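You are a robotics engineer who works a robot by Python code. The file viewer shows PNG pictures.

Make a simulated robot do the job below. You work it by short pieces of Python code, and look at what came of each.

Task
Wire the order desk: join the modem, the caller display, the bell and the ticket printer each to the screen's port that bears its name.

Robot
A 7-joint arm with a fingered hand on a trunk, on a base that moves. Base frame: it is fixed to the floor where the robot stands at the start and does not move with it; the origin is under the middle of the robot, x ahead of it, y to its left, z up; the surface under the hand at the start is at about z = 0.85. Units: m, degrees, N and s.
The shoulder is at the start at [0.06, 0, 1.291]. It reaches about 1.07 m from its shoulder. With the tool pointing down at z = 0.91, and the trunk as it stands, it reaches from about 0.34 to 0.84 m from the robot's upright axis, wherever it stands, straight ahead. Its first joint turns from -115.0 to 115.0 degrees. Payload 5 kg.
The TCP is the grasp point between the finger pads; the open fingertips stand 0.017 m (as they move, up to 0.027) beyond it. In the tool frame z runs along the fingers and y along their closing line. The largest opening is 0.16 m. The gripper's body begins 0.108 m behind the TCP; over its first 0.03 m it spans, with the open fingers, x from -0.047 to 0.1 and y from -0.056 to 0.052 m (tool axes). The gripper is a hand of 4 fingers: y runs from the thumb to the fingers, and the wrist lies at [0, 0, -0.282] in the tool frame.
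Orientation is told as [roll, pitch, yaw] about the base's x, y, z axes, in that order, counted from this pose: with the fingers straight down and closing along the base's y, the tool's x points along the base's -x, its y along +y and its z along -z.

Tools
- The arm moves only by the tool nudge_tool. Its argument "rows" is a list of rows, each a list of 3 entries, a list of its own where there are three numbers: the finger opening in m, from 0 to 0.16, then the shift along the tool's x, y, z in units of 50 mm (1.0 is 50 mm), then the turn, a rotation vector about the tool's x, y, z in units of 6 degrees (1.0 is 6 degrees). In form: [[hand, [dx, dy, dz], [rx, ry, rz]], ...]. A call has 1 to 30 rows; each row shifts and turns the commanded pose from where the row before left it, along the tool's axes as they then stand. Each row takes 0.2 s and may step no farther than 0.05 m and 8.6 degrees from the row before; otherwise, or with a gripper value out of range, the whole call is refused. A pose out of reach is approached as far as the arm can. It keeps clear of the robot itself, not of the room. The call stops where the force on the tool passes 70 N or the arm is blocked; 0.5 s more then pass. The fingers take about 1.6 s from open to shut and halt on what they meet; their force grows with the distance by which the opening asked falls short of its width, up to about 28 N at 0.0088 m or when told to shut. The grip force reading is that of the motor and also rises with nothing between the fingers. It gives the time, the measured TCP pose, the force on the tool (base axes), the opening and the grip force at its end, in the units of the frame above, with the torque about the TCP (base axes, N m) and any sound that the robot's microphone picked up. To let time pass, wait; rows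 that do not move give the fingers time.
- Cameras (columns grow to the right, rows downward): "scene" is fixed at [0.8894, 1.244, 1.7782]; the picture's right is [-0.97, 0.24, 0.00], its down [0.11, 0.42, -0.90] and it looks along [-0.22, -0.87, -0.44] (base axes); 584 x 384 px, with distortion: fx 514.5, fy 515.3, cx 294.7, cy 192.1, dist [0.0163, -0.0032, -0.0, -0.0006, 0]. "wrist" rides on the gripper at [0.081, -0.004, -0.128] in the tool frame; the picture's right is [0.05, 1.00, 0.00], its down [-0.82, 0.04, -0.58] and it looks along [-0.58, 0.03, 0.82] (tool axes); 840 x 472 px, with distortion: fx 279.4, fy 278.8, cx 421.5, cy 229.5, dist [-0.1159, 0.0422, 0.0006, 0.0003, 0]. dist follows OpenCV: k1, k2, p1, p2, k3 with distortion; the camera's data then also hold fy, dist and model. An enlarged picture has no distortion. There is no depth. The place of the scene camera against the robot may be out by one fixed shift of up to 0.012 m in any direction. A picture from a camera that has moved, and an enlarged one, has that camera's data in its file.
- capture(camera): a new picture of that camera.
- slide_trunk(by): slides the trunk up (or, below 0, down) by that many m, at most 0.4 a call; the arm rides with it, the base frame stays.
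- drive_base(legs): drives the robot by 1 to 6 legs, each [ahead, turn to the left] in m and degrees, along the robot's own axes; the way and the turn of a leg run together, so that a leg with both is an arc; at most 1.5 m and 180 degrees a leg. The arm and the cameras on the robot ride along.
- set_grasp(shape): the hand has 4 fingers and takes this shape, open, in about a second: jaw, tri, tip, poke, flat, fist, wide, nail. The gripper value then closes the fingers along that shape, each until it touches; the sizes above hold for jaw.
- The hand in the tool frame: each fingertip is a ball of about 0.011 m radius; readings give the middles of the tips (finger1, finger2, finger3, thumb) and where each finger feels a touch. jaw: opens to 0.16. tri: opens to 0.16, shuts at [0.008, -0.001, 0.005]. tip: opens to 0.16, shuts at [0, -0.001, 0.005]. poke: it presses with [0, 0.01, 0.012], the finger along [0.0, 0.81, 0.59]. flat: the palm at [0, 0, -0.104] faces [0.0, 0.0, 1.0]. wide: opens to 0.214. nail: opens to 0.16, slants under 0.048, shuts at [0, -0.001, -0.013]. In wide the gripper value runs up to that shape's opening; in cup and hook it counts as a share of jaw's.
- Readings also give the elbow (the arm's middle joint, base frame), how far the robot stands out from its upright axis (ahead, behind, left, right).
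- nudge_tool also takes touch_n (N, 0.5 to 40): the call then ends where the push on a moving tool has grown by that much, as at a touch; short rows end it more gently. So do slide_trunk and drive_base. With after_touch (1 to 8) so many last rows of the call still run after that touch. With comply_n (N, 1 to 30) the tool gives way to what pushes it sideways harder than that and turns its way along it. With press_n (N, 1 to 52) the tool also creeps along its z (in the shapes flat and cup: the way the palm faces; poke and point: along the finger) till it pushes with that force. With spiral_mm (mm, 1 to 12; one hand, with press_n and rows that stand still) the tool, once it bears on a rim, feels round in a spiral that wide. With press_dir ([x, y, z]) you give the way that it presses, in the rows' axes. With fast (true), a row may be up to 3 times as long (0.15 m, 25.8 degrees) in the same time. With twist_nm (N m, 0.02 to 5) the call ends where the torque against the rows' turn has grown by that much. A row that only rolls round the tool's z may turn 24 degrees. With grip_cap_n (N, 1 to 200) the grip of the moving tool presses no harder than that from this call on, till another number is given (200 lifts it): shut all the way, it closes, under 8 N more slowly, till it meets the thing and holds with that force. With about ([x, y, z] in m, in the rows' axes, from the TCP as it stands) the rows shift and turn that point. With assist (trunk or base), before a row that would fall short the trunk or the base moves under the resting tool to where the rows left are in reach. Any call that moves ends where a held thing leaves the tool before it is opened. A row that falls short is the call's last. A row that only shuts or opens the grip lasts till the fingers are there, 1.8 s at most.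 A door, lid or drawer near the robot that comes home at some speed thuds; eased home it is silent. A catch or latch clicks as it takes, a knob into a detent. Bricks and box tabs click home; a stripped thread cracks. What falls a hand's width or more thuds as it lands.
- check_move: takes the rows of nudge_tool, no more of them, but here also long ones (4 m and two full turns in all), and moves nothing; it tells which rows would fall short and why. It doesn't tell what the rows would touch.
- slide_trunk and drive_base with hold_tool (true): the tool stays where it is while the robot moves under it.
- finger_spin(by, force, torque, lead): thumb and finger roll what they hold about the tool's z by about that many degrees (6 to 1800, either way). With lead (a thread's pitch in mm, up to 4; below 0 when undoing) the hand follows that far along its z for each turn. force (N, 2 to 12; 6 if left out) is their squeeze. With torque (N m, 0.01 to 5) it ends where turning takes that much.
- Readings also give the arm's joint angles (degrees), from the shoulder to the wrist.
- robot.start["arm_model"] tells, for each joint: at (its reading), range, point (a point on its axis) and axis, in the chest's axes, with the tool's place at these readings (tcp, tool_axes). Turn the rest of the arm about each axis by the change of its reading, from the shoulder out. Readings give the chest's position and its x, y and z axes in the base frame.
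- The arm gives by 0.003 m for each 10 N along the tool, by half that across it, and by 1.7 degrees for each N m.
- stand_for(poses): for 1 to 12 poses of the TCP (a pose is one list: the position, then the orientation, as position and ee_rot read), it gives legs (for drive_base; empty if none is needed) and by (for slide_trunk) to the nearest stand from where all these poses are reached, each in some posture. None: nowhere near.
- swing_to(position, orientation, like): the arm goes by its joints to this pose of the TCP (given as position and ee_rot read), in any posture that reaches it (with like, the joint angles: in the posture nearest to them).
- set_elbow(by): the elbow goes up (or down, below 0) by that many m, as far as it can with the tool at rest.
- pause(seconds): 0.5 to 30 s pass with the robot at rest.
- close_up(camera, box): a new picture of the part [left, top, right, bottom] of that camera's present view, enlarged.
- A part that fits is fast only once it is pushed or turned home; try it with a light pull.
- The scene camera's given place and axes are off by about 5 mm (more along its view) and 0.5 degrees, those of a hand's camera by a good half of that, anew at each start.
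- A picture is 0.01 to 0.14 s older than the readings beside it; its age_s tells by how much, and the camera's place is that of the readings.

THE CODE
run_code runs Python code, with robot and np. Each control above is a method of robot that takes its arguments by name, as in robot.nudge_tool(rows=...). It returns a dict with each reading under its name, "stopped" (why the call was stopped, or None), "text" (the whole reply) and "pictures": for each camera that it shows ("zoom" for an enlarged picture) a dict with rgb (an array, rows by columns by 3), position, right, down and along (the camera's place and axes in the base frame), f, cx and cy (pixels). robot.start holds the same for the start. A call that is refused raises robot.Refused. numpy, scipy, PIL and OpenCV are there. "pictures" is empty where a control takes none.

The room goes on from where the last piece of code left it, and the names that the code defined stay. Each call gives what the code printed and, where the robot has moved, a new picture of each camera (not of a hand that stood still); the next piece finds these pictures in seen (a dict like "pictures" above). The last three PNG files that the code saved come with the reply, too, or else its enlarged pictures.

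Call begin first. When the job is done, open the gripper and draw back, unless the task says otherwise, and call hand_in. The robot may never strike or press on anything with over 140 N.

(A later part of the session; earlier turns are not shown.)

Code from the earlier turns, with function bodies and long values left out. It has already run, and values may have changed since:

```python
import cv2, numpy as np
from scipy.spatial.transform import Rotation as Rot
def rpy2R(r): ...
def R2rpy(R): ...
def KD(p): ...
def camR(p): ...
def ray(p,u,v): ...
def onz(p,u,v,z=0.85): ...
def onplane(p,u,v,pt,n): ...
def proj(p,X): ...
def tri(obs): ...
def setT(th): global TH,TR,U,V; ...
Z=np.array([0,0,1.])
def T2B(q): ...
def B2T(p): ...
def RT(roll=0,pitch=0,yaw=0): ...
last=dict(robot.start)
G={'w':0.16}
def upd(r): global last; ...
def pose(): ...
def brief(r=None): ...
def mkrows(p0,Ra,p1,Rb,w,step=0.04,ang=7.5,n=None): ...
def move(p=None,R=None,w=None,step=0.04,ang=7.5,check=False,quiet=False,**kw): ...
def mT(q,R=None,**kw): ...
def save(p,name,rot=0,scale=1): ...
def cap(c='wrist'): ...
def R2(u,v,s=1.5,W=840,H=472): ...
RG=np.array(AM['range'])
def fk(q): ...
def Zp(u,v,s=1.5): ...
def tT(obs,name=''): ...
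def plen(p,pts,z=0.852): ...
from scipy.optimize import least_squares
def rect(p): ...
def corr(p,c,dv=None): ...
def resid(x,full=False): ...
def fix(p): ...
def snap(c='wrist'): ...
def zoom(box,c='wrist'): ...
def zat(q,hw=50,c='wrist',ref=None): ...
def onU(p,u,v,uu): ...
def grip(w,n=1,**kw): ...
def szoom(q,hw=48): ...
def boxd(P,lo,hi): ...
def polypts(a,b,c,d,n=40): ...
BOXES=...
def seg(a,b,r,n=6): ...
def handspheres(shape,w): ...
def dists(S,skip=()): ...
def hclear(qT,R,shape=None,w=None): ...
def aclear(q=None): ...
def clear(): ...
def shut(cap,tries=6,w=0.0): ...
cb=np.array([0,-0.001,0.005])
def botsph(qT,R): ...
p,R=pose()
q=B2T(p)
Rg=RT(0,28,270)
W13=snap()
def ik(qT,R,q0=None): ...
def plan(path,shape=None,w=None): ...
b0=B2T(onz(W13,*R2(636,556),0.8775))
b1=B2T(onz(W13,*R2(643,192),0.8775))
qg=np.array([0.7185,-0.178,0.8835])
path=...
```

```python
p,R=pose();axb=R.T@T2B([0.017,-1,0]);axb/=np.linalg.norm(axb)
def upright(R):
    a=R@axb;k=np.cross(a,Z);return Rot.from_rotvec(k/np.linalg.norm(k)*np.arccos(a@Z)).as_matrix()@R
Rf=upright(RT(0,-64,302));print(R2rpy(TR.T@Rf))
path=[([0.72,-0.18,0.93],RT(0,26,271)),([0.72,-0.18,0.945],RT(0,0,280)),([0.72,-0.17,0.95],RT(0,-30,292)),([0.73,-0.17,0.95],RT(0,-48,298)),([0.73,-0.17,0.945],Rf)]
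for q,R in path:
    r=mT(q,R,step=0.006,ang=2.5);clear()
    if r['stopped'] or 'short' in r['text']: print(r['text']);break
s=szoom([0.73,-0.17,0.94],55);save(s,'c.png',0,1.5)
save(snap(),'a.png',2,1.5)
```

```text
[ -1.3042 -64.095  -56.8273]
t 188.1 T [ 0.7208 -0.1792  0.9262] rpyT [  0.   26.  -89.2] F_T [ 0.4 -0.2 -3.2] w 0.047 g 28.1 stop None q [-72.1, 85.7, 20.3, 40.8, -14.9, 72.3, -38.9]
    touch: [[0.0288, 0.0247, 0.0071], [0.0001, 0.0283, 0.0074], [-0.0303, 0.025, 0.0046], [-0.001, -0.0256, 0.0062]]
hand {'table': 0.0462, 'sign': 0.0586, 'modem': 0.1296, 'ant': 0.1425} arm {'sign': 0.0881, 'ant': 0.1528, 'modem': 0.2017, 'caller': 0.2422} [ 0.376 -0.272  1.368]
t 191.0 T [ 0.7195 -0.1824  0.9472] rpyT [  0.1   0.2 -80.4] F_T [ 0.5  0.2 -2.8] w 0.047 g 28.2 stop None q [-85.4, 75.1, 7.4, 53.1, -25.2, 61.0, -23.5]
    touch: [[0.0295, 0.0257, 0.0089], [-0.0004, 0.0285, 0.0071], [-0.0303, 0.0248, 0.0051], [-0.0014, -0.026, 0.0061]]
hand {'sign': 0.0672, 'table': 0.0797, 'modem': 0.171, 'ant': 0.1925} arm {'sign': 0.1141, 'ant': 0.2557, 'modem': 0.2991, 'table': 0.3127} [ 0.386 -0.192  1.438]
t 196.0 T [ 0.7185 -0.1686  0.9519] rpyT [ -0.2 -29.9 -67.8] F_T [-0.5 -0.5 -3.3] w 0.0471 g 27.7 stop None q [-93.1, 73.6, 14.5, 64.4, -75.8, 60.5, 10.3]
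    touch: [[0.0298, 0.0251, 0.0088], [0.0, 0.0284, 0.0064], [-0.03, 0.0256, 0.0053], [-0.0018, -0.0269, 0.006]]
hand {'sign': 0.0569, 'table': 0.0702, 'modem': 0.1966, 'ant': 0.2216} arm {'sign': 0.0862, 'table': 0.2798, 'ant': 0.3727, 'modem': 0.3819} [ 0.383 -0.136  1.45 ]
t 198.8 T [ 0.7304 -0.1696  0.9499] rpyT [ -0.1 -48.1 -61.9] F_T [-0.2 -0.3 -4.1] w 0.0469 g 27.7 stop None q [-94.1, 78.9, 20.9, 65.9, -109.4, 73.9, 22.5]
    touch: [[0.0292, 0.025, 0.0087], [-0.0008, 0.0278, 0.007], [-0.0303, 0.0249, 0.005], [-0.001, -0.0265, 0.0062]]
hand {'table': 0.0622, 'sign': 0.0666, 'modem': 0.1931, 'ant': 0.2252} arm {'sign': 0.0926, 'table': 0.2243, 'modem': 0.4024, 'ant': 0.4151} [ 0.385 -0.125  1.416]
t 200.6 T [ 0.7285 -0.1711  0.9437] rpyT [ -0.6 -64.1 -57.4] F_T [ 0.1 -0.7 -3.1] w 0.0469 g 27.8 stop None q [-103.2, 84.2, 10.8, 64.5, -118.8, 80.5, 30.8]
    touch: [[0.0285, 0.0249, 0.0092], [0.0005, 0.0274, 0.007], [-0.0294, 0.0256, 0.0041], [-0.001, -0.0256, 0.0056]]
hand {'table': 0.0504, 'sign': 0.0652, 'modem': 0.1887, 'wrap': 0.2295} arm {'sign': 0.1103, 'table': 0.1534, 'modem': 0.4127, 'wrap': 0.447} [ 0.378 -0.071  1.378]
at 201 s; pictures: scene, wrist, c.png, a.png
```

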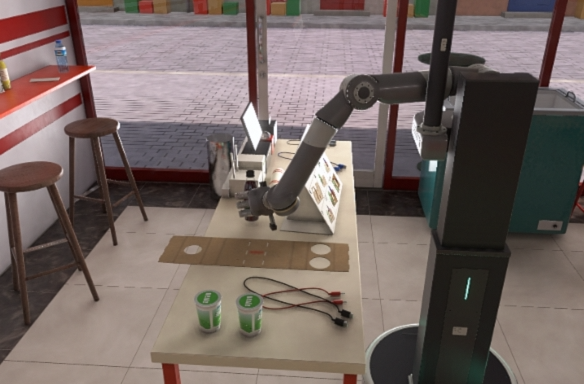

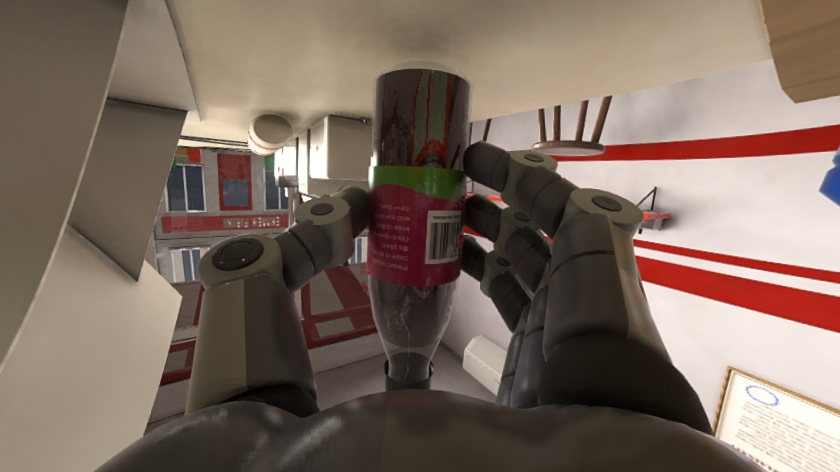

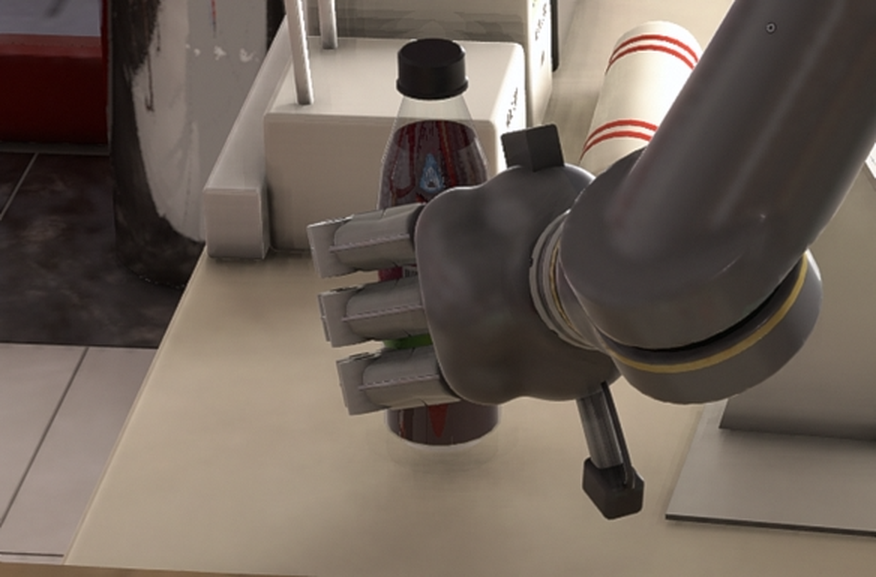

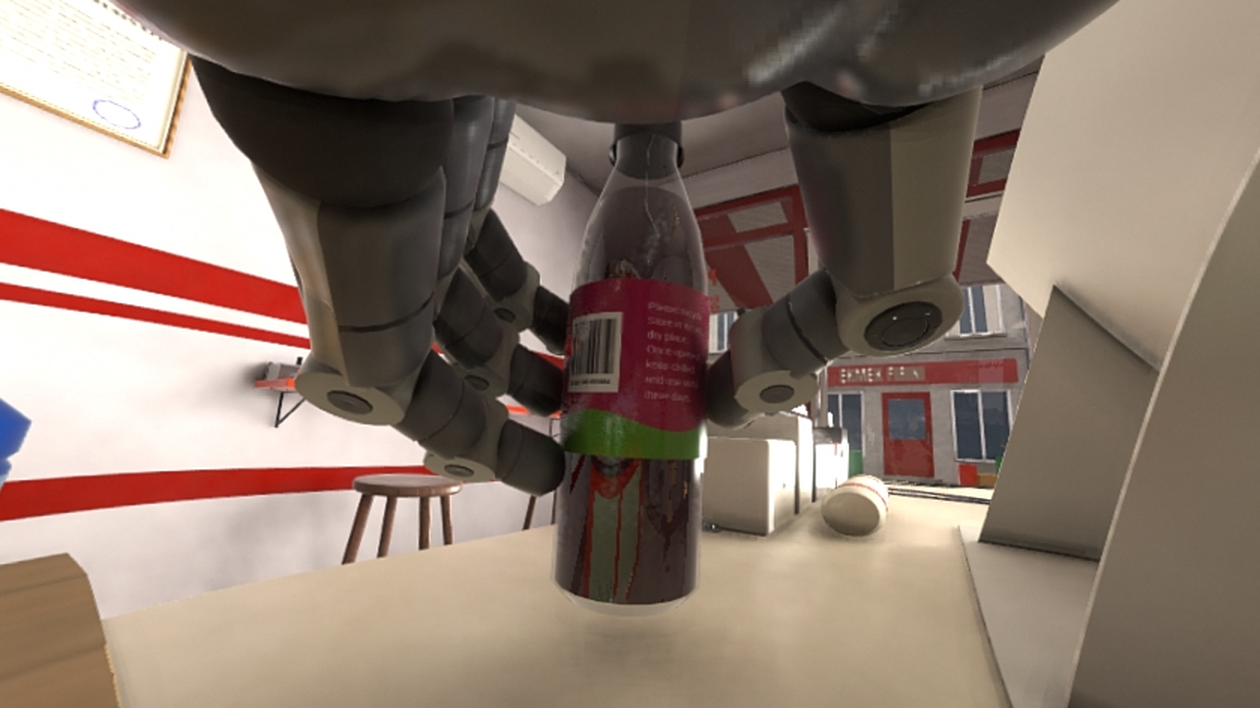

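```python
r=mT([0.73,-0.17,0.912],Rf,step=0.002,touch_n=3)
r=upd(robot.pause(seconds=0.6));print(r['mean force'])
grip(0.050,2);grip(0.056,2);grip(0.085,3)
p,R=pose();q=B2T(p);BOT1=q+TR.T@R@cb;print(BOT1)
zT=TR.T@R[:,2]
mT(q-zT*0.07,step=0.01);clear()
s=szoom([0.73,-0.17,0.94],55);save(s,'c.png',0,1.5)
```

```text
t 203.4 T [ 0.7299 -0.1714  0.9255] rpyT [ -1.6 -64.1 -56.6] F_T [ 0.4  0.6 -4.3] w 0.0469 g 28.5 stop stopped in row 12: the force on the tool changed by as much as was asked; the commanded pose now lies on the row's line, as far along as the tool got q [-101.8, 88.6, 13.9, 59.9, -122.5, 82.6, 28.8]
    touch: [[0.0287, 0.0246, 0.0096], [-0.001, 0.0286, 0.007], [-0.0298, 0.0247, 0.0047], [-0.0012, -0.026, 0.0056]]
[-0.21, -0.1, -3.34]
[ 0.7323 -0.1731  0.9248]
t 210.4 T [ 0.6967 -0.1157  0.9546] rpyT [ -1.6 -64.1 -56.6] F_T [-0.9 -0.6  0.6] w 0.0847 g 0.0 stop None q [-102.7, 82.0, 20.3, 69.6, -127.4, 92.4, 27.5]
hand {'table': 0.0613, 'sign': 0.0638, 'modem': 0.2467, 'wrap': 0.2767} arm {'sign': 0.156, 'table': 0.1628, 'modem': 0.4748, 'wrap': 0.5061} [ 0.377 -0.068  1.383]
at 210 s; pictures: scene, wrist, c.png
```

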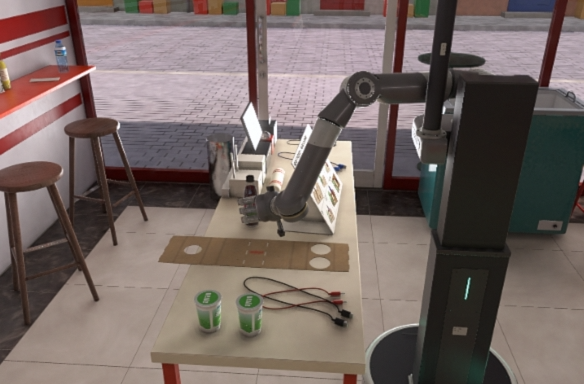

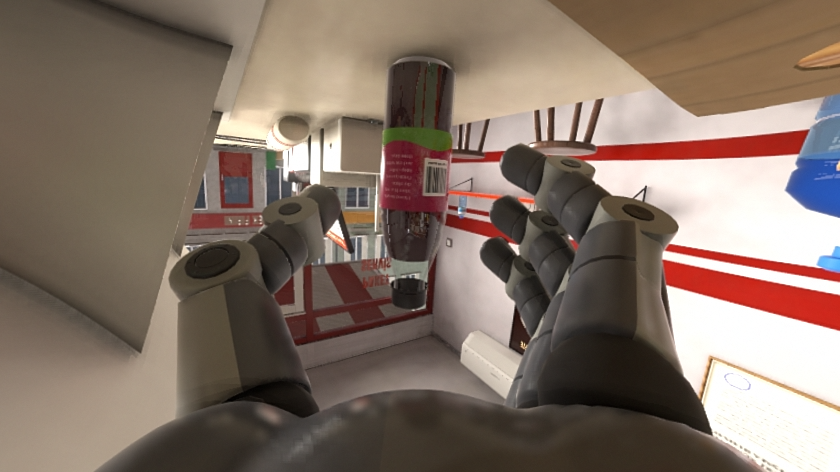

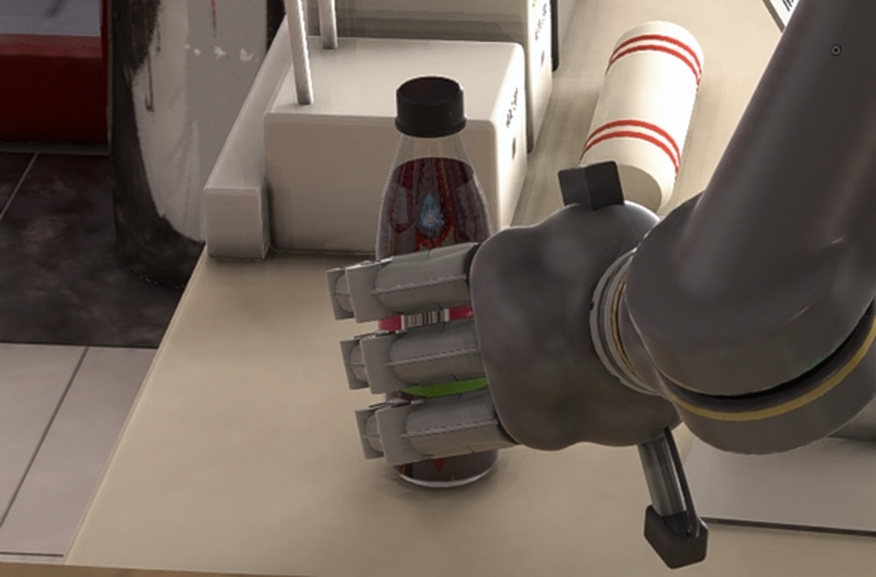

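```python
BOXES['bottle']=([0.704,-0.201,0.85],[0.760,-0.145,1.04])
p,R=pose();q=B2T(p)
mT(q+[-0.01,0.03,0.08],step=0.02);clear()
mT(q+[-0.03,0.05,0.26],RT(0,-40,302),step=0.03);clear()
mT([0.5,-0.3,1.25],RT(0,0,270));clear()
r=upd(robot.drive_base(legs=[[0.55,0]]));brief();print(B2T([*r['robot x, y, heading'][:2],0]),r['robot x, y, heading'])
grip(0.08,2);r=upd(robot.set_grasp(shape='tip'));G['w']=0.16
```

```text
t 211.9 T [ 0.6872 -0.0849  1.0358] rpyT [ -1.7 -64.1 -56.5] F_T [ 0.4 -0.2  0.4] w 0.0847 g 0.1 stop None q [-102.7, 72.9, 24.0, 76.8, -127.1, 97.9, 23.1]
hand {'sign': 0.0422, 'bottle': 0.0559, 'table': 0.1425, 'modem': 0.2966} arm {'sign': 0.2061, 'table': 0.2433, 'bottle': 0.27, 'modem': 0.5326} [ 0.37  -0.066  1.447]
t 213.7 T [ 0.6661 -0.0695  1.2157] rpyT [  0.2 -40.4 -57.9] F_T [-0.3  0.1  0. ] w 0.0847 g 0.1 stop None q [-85.1, 49.1, 44.4, 86.1, -104.6, 92.1, 3.8]
hand {'sign': 0.0998, 'bottle': 0.1818, 'table': 0.3304, 'ant': 0.3995} arm {'sign': 0.3235, 'bottle': 0.4098, 'table': 0.5167, 'ant': 0.6253} [ 0.313 -0.164  1.599]
t 215.7 T [ 0.5002 -0.2971  1.2494] rpyT [  0.2   0.4 -89.9] F_T [ 0.6 -0.8 -0.8] w 0.0848 g 0.0 stop None q [-22.5, 40.9, 72.7, 104.2, -64.8, 80.1, -4.4]
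hand {'sign': 0.1202, 'bottle': 0.251, 'ant': 0.3538, 'modem': 0.3617} arm {'sign': 0.36, 'bottle': 0.4761, 'ant': 0.5532, 'panel': 0.561} [ 0.135 -0.392  1.651]
t 219.0 T [ 0.497  -0.8551  1.2481] rpyT [  0.    0.2 -90. ] F_T [ 0.8 -0.2  0.5] w 0.0848 g 0.0 stop None q [-22.8, 40.9, 72.5, 104.1, -64.9, 80.3, -4.4]
[-0.0033 -0.6622  0.    ] [-0.2122, -0.6273, -108.9]
at 221 s; pictures: scene, wrist
```

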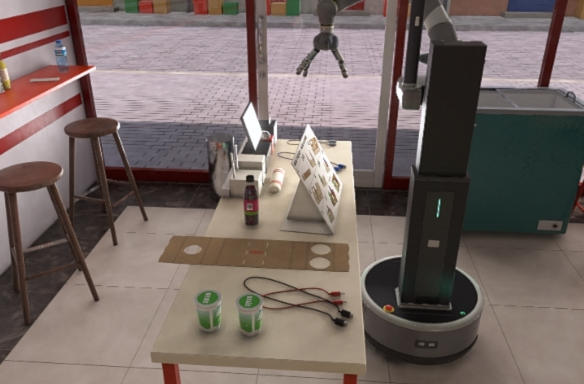

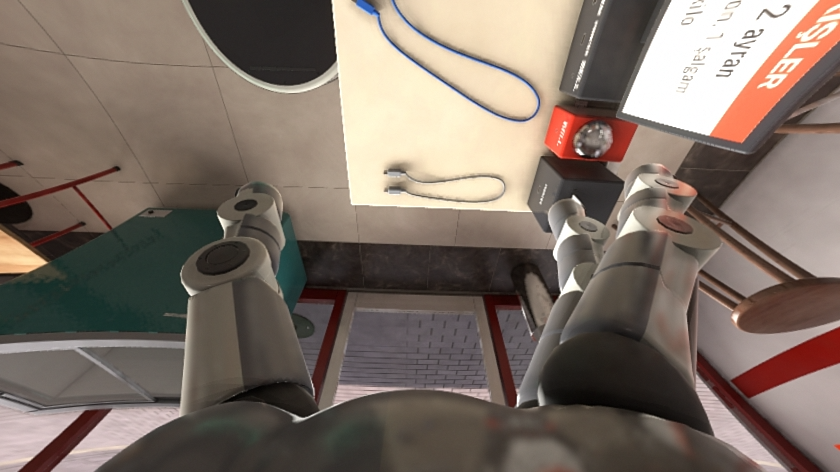

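```python
grip(0.10,2)
mT([0.45,-0.80,1.12],RT(0,0,-90),quiet=True)
mT([0.44,-0.76,0.96],RT(0,0,-110));clear()
A=snap();save(A,'a.png',2,1.5)
Zl1=zat([0.42,-0.712,0.86],70,ref=A);save(Zl1,'b.png',2,1.5)
mT([0.43,-0.76,0.95],RT(0,0,-190));clear()
A=snap()
Zl2=zat([0.42,-0.712,0.86],70,ref=A);save(Zl2,'c.png',2,1.5)
```

```text
t 225.5 T [ 0.4374 -0.7593  0.9595] rpyT [   0.1    0.  -109.8] F_T [-0.2 -0.6  0.9] w 0.0991 g 0.0 stop None q [-45.5, 59.9, 45.3, 119.8, -89.8, 45.4, 64.7]
hand {'table': 0.0921, 'sign': 0.1165, 'screen': 0.1728, 'bell': 0.191} arm {'sign': 0.201, 'table': 0.3263, 'panel': 0.36, 'dome': 0.3701} [ 0.265 -0.948  1.542]
t 228.1 T [ 0.4316 -0.7612  0.9521] rpyT [  0.    0.  169.5] F_T [-0.1 -0.3  0.3] w 0.0991 g 0.1 stop None q [-44.7, 61.4, 45.3, 120.2, -92.7, 45.6, 146.9]
hand {'table': 0.0846, 'sign': 0.1161, 'wrap': 0.231, 'screen': 0.2507} arm {'sign': 0.2024, 'table': 0.3183, 'panel': 0.3634, 'dome': 0.3689} [ 0.264 -0.955  1.534]
at 228 s; pictures: scene, wrist, a.png, b.png, c.png
```

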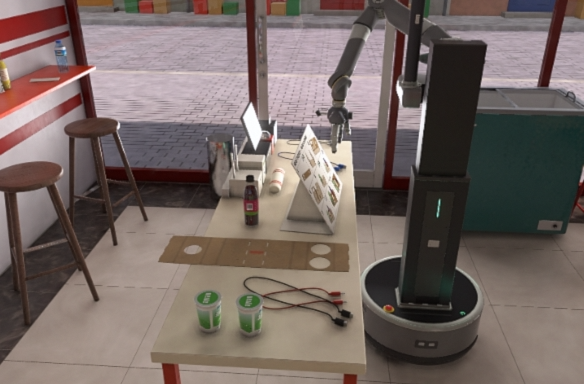

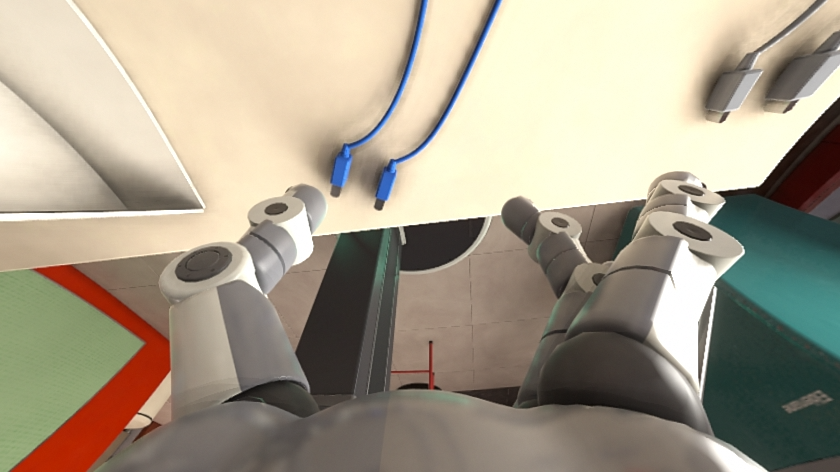

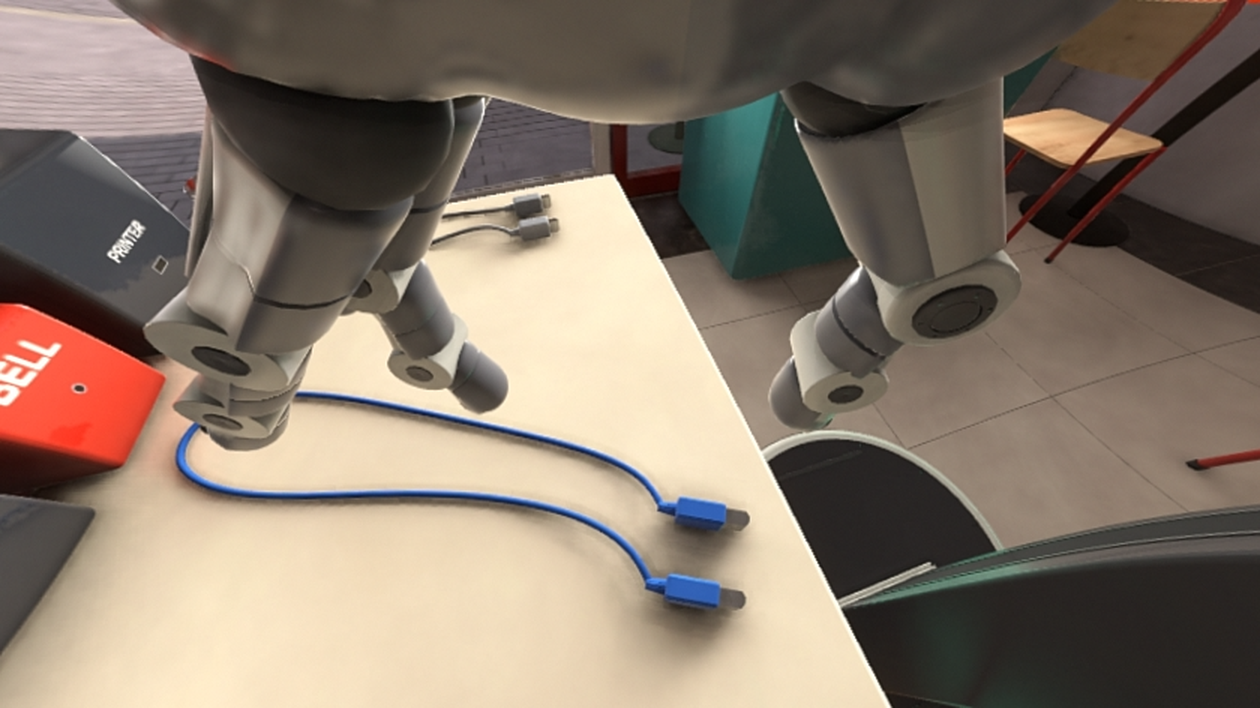

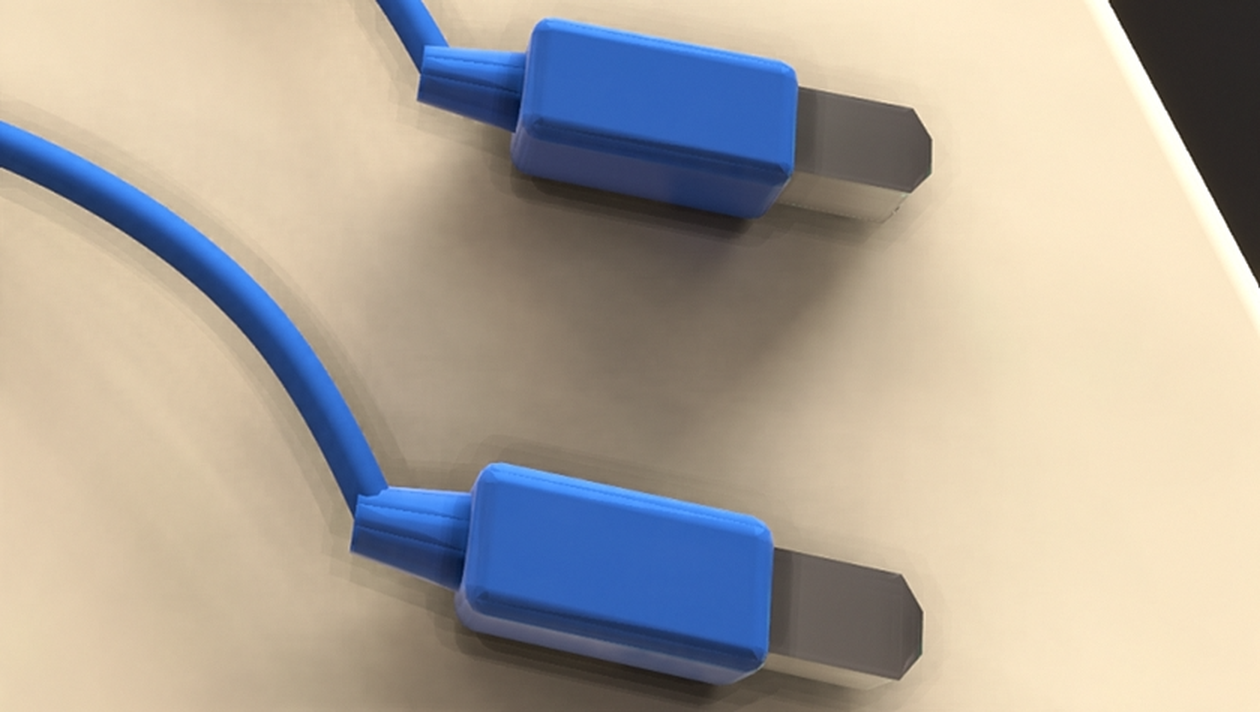

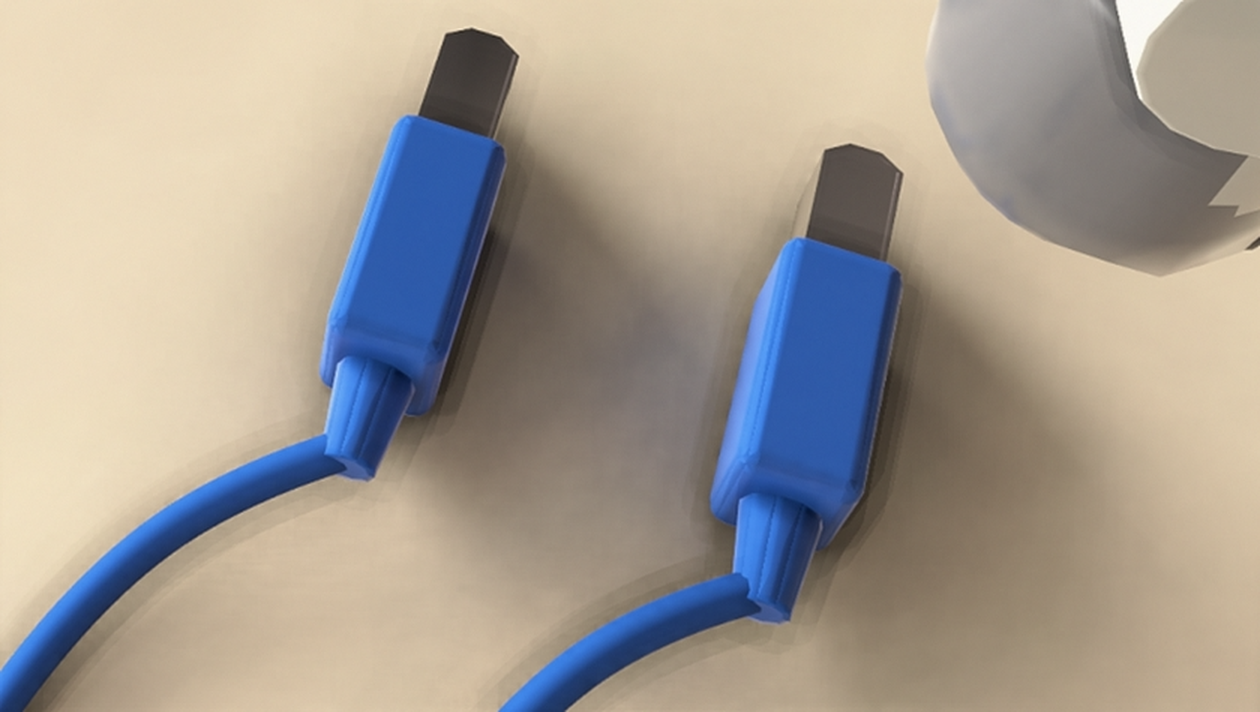

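```python
c1=tT([(Zl1,*Zp(902,573)),(Zl2,*Zp(824,151))],'A chamf -v')
c2=tT([(Zl1,*Zp(900,679)),(Zl2,*Zp(899,174))],'A chamf +v')
t1=tT([(Zl1,*Zp(922,612)),(Zl2,*Zp(850,144))],'A tip -v')
t2=tT([(Zl1,*Zp(921,654)),(Zl2,*Zp(883,153))],'A tip +v')
f1=tT([(Zl1,*Zp(769,523)),(Zl2,*Zp(795,240))],'A body front -v')
f2=tT([(Zl1,*Zp(762,663)),(Zl2,*Zp(900,271))],'A body front +v')
k1=tT([(Zl1,*Zp(490,466)),(Zl2,*Zp(746,462))],'A body back -v')
k2=tT([(Zl1,*Zp(472,606)),(Zl2,*Zp(858,495))],'A body back +v')
k3=tT([(Zl1,*Zp(461,622)),(Zl2,*Zp(826,547))],'A body back +v bottom')
e=tT([(Zl1,*Zp(354,524)),(Zl2,*Zp(765,608))],'A boot end')
n=np.linalg.norm
print('blade t',n(c1-c2),'tip t',n(t1-t2),'body T',n(f1-f2),n(k1-k2),'L',n(f1-k1),n(f2-k2),'tip-front',n(((t1+t2)-(f1+f2))[:2]/2),'boot',n((e-(k1+k2)/2)[:2]))
print('blade bottom chamf',B2T(onplane(Zl1,*Zp(880,686),T2B(c2),T2B(c1-c2)*[1,1,0])))
tT([(Zl1,*Zp(912,107)),(Zl2,*Zp(445,35))],'B chamf -v');tT([(Zl1,*Zp(909,193)),(Zl2,*Zp(517,57))],'B chamf +v')
tT([(Zl1,*Zp(420,74)),(Zl2,*Zp(350,466))],'B boot')
mT([0.5,-0.76,1.0],RT(0,0,-100),quiet=True)
mT([0.62,-0.68,0.99],RT(0,-20,0));clear()
A=snap();save(A,'a.png',2,1.5)
Pm=zat([0.7425,-0.70,0.889],85,ref=A);save(Pm,'b.png',2,1.5)
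```

```text
A chamf -v [ 0.4043 -0.6862  0.8648] [0.0004, 0.0004]
A chamf +v [ 0.4077 -0.6792  0.8642] [0.0003, 0.0003]
A tip -v [ 0.4037 -0.6831  0.8644] [0.0003, 0.0003]
A tip +v [ 0.4054 -0.6803  0.8648] [0.0004, 0.0004]
A body front -v [ 0.4142 -0.6929  0.8665] [0.0006, 0.0006]
A body front +v [ 0.4189 -0.6836  0.8663] [0.0004, 0.0004]
A body back -v [ 0.4358 -0.7041  0.8662] [0.0005, 0.0005]
A body back +v [ 0.4406 -0.6947  0.8663] [0.0002, 0.0002]
A body back +v bottom [ 0.4407 -0.6946  0.8533] [0.0003, 0.0003]
A boot end [ 0.4478 -0.7042  0.8598] [0.0001, 0.0001]
blade t 0.007823222174525817 tip t 0.0032787679006833718 body T 0.010441287842450367 0.010629371349573157 L 0.02428631553174469 0.024375408906487678 tip-front 0.01368936502581182 boot 0.010732050092378244
blade bottom chamf [ 0.408  -0.6794  0.8592]
B chamf -v [ 0.3859 -0.7216  0.8654] [0.0004, 0.0004]
B chamf +v [ 0.3895 -0.7146  0.8651] [0.0003, 0.0003]
B boot [ 0.4293 -0.7397  0.8603] [0.0002, 0.0002]
t 234.7 T [ 0.6187 -0.6806  0.9898] rpyT [ -0.4 -19.9   0. ] F_T [-0.1  0.3  0.4] w 0.0991 g 0.1 stop None q [-60.0, 61.9, 44.8, 104.8, -103.7, 39.9, -26.2]
hand {'sign': 0.0568, 'wrap': 0.092, 'caller': 0.0966, 'screen': 0.1212} arm {'sign': 0.1255, 'panel': 0.2871, 'caller': 0.3162, 'screen': 0.3292} [ 0.317 -0.877  1.529]
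at 235 s; pictures: scene, wrist, a.png, b.png
```

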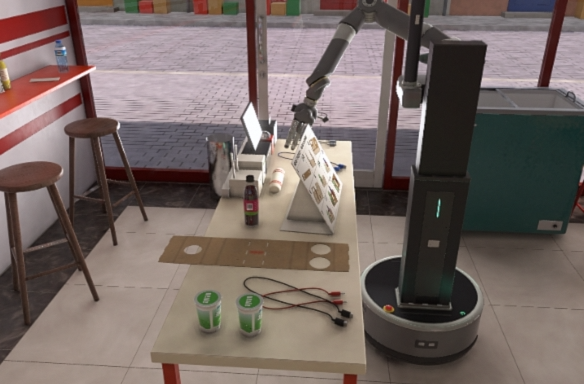

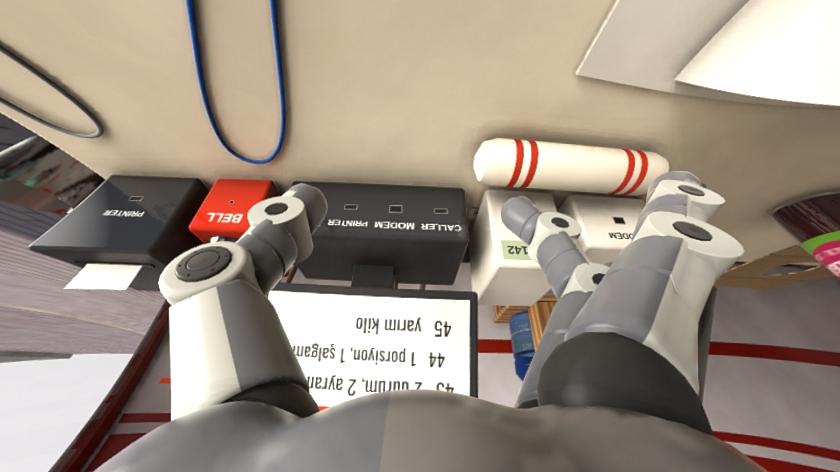

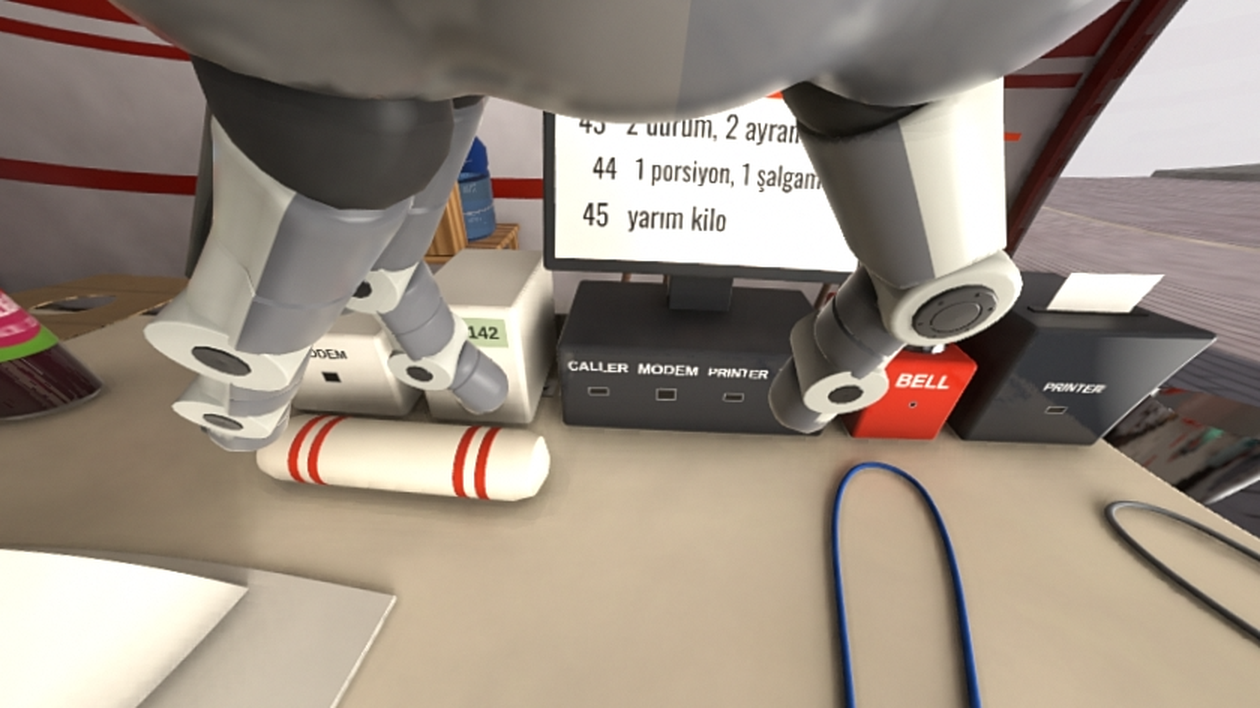

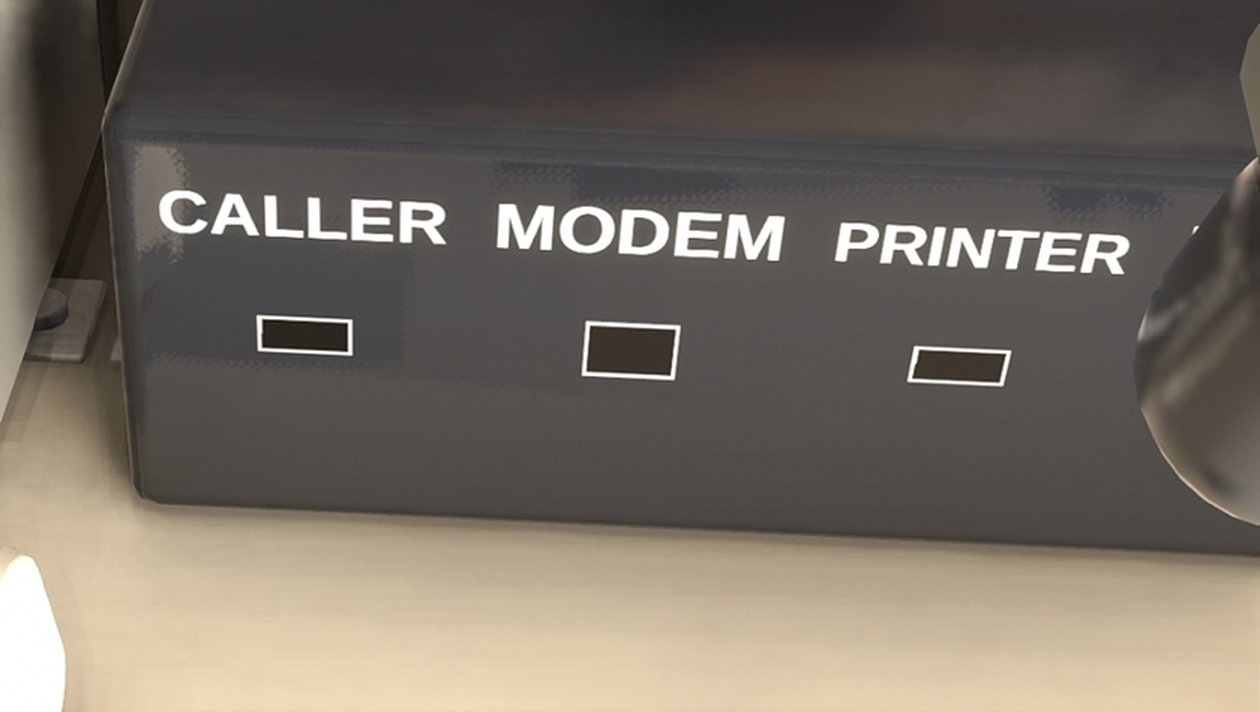

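```python
for n_,uv in dict(scaller=(305,335.5),smodem=(631,351),sprinter=(959,366.5)).items(): print(n_,B2T(onz(Pm,*Zp(*uv),0.889)))
print([B2T(onz(Pm,*Zp(*uv),0.85)) for uv in[(160,503),(700,529),(1255,557)]])
for cs in [[(261,319),(350,322),(350,352),(261,349)],[(588,324),(678,328),(673,377),(585,374)],[(917,349),(1008,353),(1002,383),(911,379)]]:
    X=np.array([onU(Pm,*Zp(*c),0.7405) for c in cs]);print(np.linalg.norm(X-np.roll(X,1,0),axis=1))
print('modem',B2T(onz(A,*R2(332,377),0.889)),'printer',B2T(onz(A,*R2(1056,410),0.889)),'bell',B2T(onz(A,*R2(912,404),0.889)))
Pm2=zat([0.7425,-0.44,0.889],50,ref=A);save(Pm2,'b.png',2,1.5)
```

```text
scaller [ 0.742  -0.6512  0.889 ]
smodem [ 0.7422 -0.7018  0.889 ]
sprinter [ 0.7424 -0.7522  0.889 ]
[array([ 0.7443, -0.626 ,  0.85  ]), array([ 0.7448, -0.7163,  0.85  ]), array([ 0.7451, -0.8079,  0.85  ])]
[0.0059 0.0137 0.0059 0.0139]
[0.0098 0.0137 0.0096 0.0136]
[0.0059 0.0137 0.0059 0.0139]
modem [ 0.7397 -0.4381  0.889 ] printer [ 0.7423 -1.0117  0.889 ] bell [ 0.7422 -0.8932  0.889 ]
at 235 s; pictures: b.png
```

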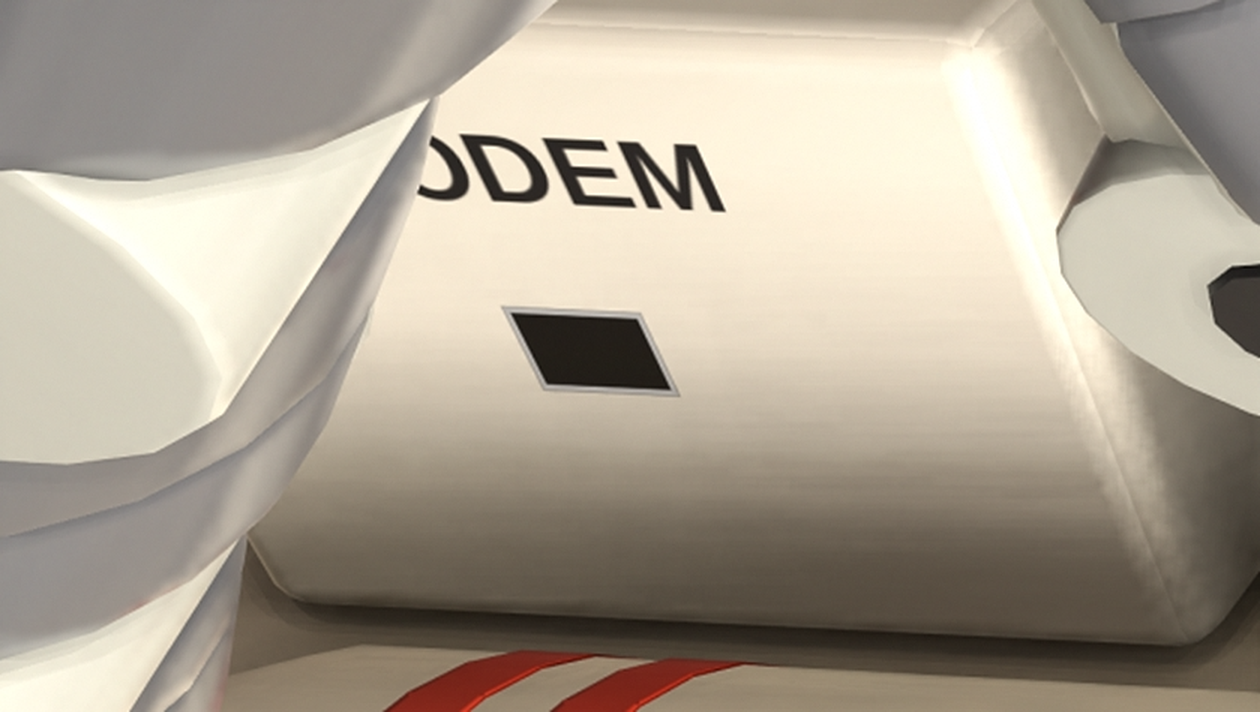

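```python
ZT=0.851
PORT=dict(modem=[0.7420,-0.4370,0.889],caller=[0.742,-0.5525,0.889],scaller=[0.742,-0.6512,0.889],smodem=[0.742,-0.7016,0.889],sprinter=[0.742,-0.752,0.889],sbell=[0.742,-0.802,0.889],bell=[0.7423,-0.8927,0.889],printer=[0.7428,-1.011,0.889])
def hv(a): a=np.radians(a);return np.array([np.cos(a),np.sin(a),0]),np.array([-np.sin(a),np.cos(a),0])
def at(qT,R,off,**kw):  # put tool-frame point off at qT
    return mT(np.array(qT)-TR.T@R@np.array(off),R,**kw)
mT([0.52,-0.76,1.0],RT(0,0,-60),quiet=True)
mT([0.45,-0.76,0.97],RT(0,0,-140),quiet=True)
cB=np.array([0.409,-0.7294,ZT]);aB=152.7
R=RT(3,0,aB);print('y axis',TR.T@R[:,1])
mT(cB+[0,0,0.08],R,w=0.045);r=grip(0.045,2);print(r['fingertips'])
th=np.array(r['fingertips'][3]);ax,ny=hv(aB)   # ny = tool +y side
at(cB-ny*0.0185+[0,0,0.04],R,th,step=0.02)
at(cB-ny*0.0185+[0,0,0.0150],R,th,step=0.005,touch_n=2)
A=snap();save(zoom([300,120,540,260]),'b.png',2,1.5)
```

```text
y axis [-0.458  -0.8874  0.0523]
t 241.8 T [ 0.4105 -0.729   0.9307] rpyT [  3.1  -0.2 152.9] F_T [0.2 0.1 0.5] w 0.0438 g 0.0 stop None q [-49.3, 64.6, 45.4, 121.6, -99.5, 50.4, 171.9]
[[0.0302, 0.1242, -0.0151], [0.0002, 0.0328, 0.0061], [-0.0297, 0.1214, -0.0111], [0.0003, -0.0351, 0.0039]]
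t 243.4 T [ 0.4003 -0.7438  0.897 ] rpyT [  3.    0.2 152.5] F_T [ 0.  -0.7 -0.5] w 0.0438 g 0.1 stop None q [-43.3, 73.9, 47.7, 120.9, -112.3, 57.0, 172.8]
t 245.0 T [ 0.401  -0.7425  0.8724] rpyT [  2.9   0.1 152.4] F_T [-0.3 -0.2 -0.7] w 0.0438 g 0.0 stop None q [-43.7, 77.1, 46.8, 119.1, -115.1, 57.4, 173.2]
at 245 s; pictures: scene, wrist, b.png
```

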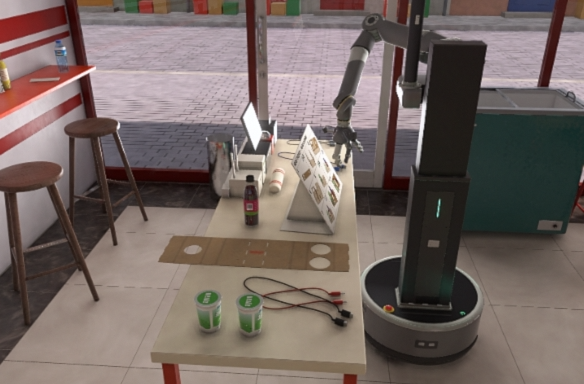

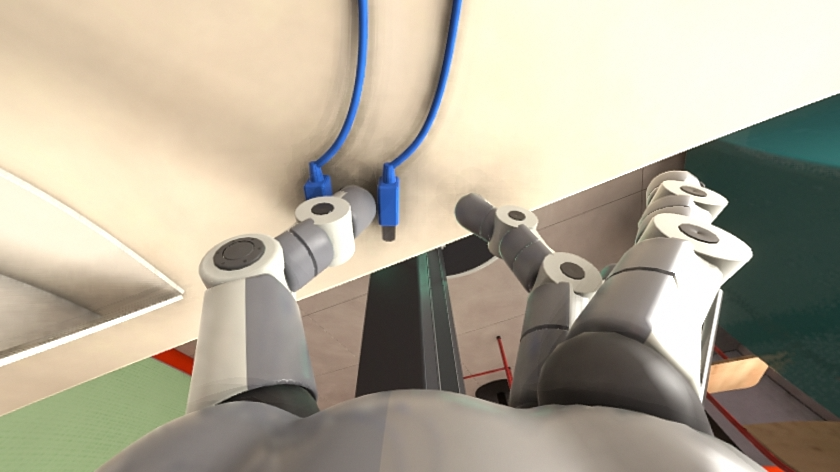

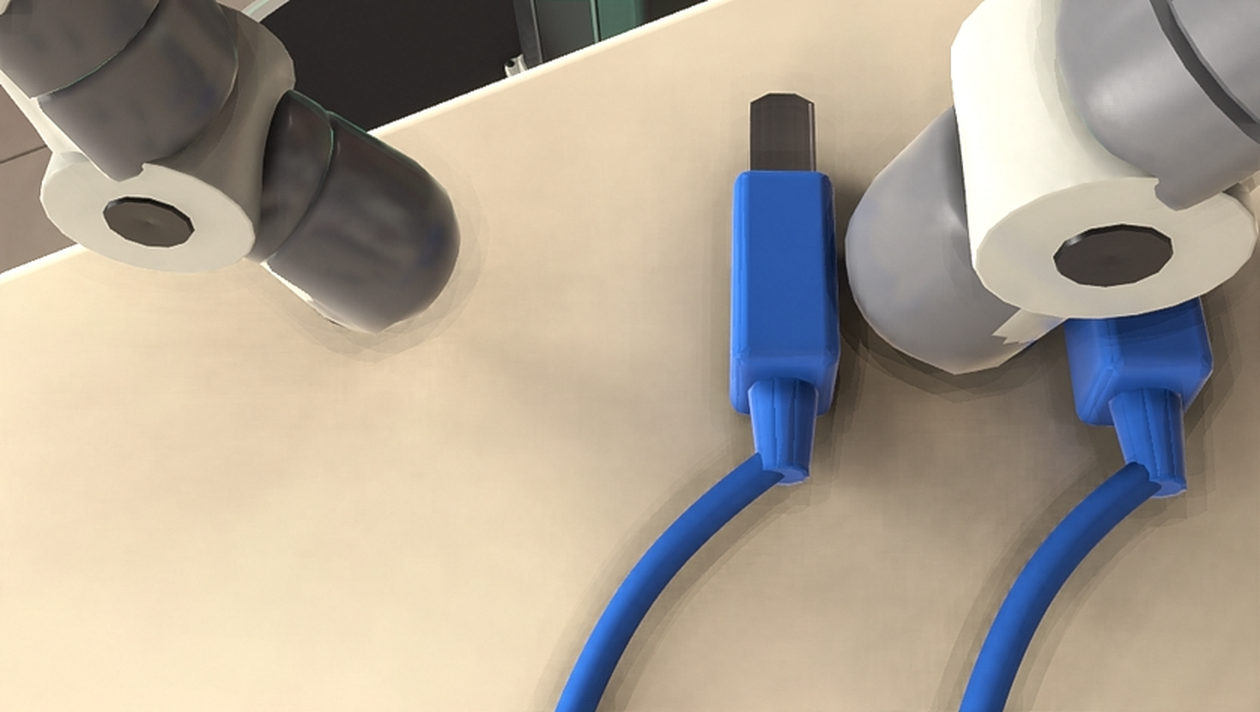

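```python
def relrows(steps,step=0.002,w=None):
    p,R=pose();rows=[];w=G['w'] if w is None else w
    for d in steps:
        d=np.array(d,float);n=int(max(1,np.ceil(np.linalg.norm(d)/step-1e-9)))
        rows+=[[w,[float(x) for x in R.T@T2B(d)/n/0.05],[0,0,0]]]*n
    return rows
def rel(*steps,step=0.002,quiet=False,**kw):
    rows=relrows(steps,step)
    for i in range(0,len(rows),30):
        r=upd(robot.nudge_tool(rows=rows[i:i+30],**kw))
        if r['stopped']: break
    if not quiet: brief(r)
    return r
def hz(name='b.png',box=[300,120,540,260]):
    z=zoom(box);save(z,name,2,1.5);return z
rel(ny*0.0015,ny*0.006+Z*0.005);hz('a.png')
rel(ny*0.007+Z*0.002,ny*0.006-Z*0.001);hz('b.png')
```

```text
t 246.3 T [ 0.3978 -0.7507  0.8772] rpyT [  2.9   0.1 152.4] F_T [0.9 0.4 0.3] w 0.0438 g 0.1 stop None q [-42.5, 76.1, 46.8, 120.1, -114.8, 57.1, 172.7]
t 248.3 T [ 0.3921 -0.7627  0.878 ] rpyT [  3.    0.1 152.4] F_T [-0.4  0.1  0.6] w 0.0444 g 0.0 stop None q [-41.0, 75.6, 46.3, 120.9, -115.1, 56.4, 172.2]
at 248 s; pictures: scene, wrist, a.png, b.png
```

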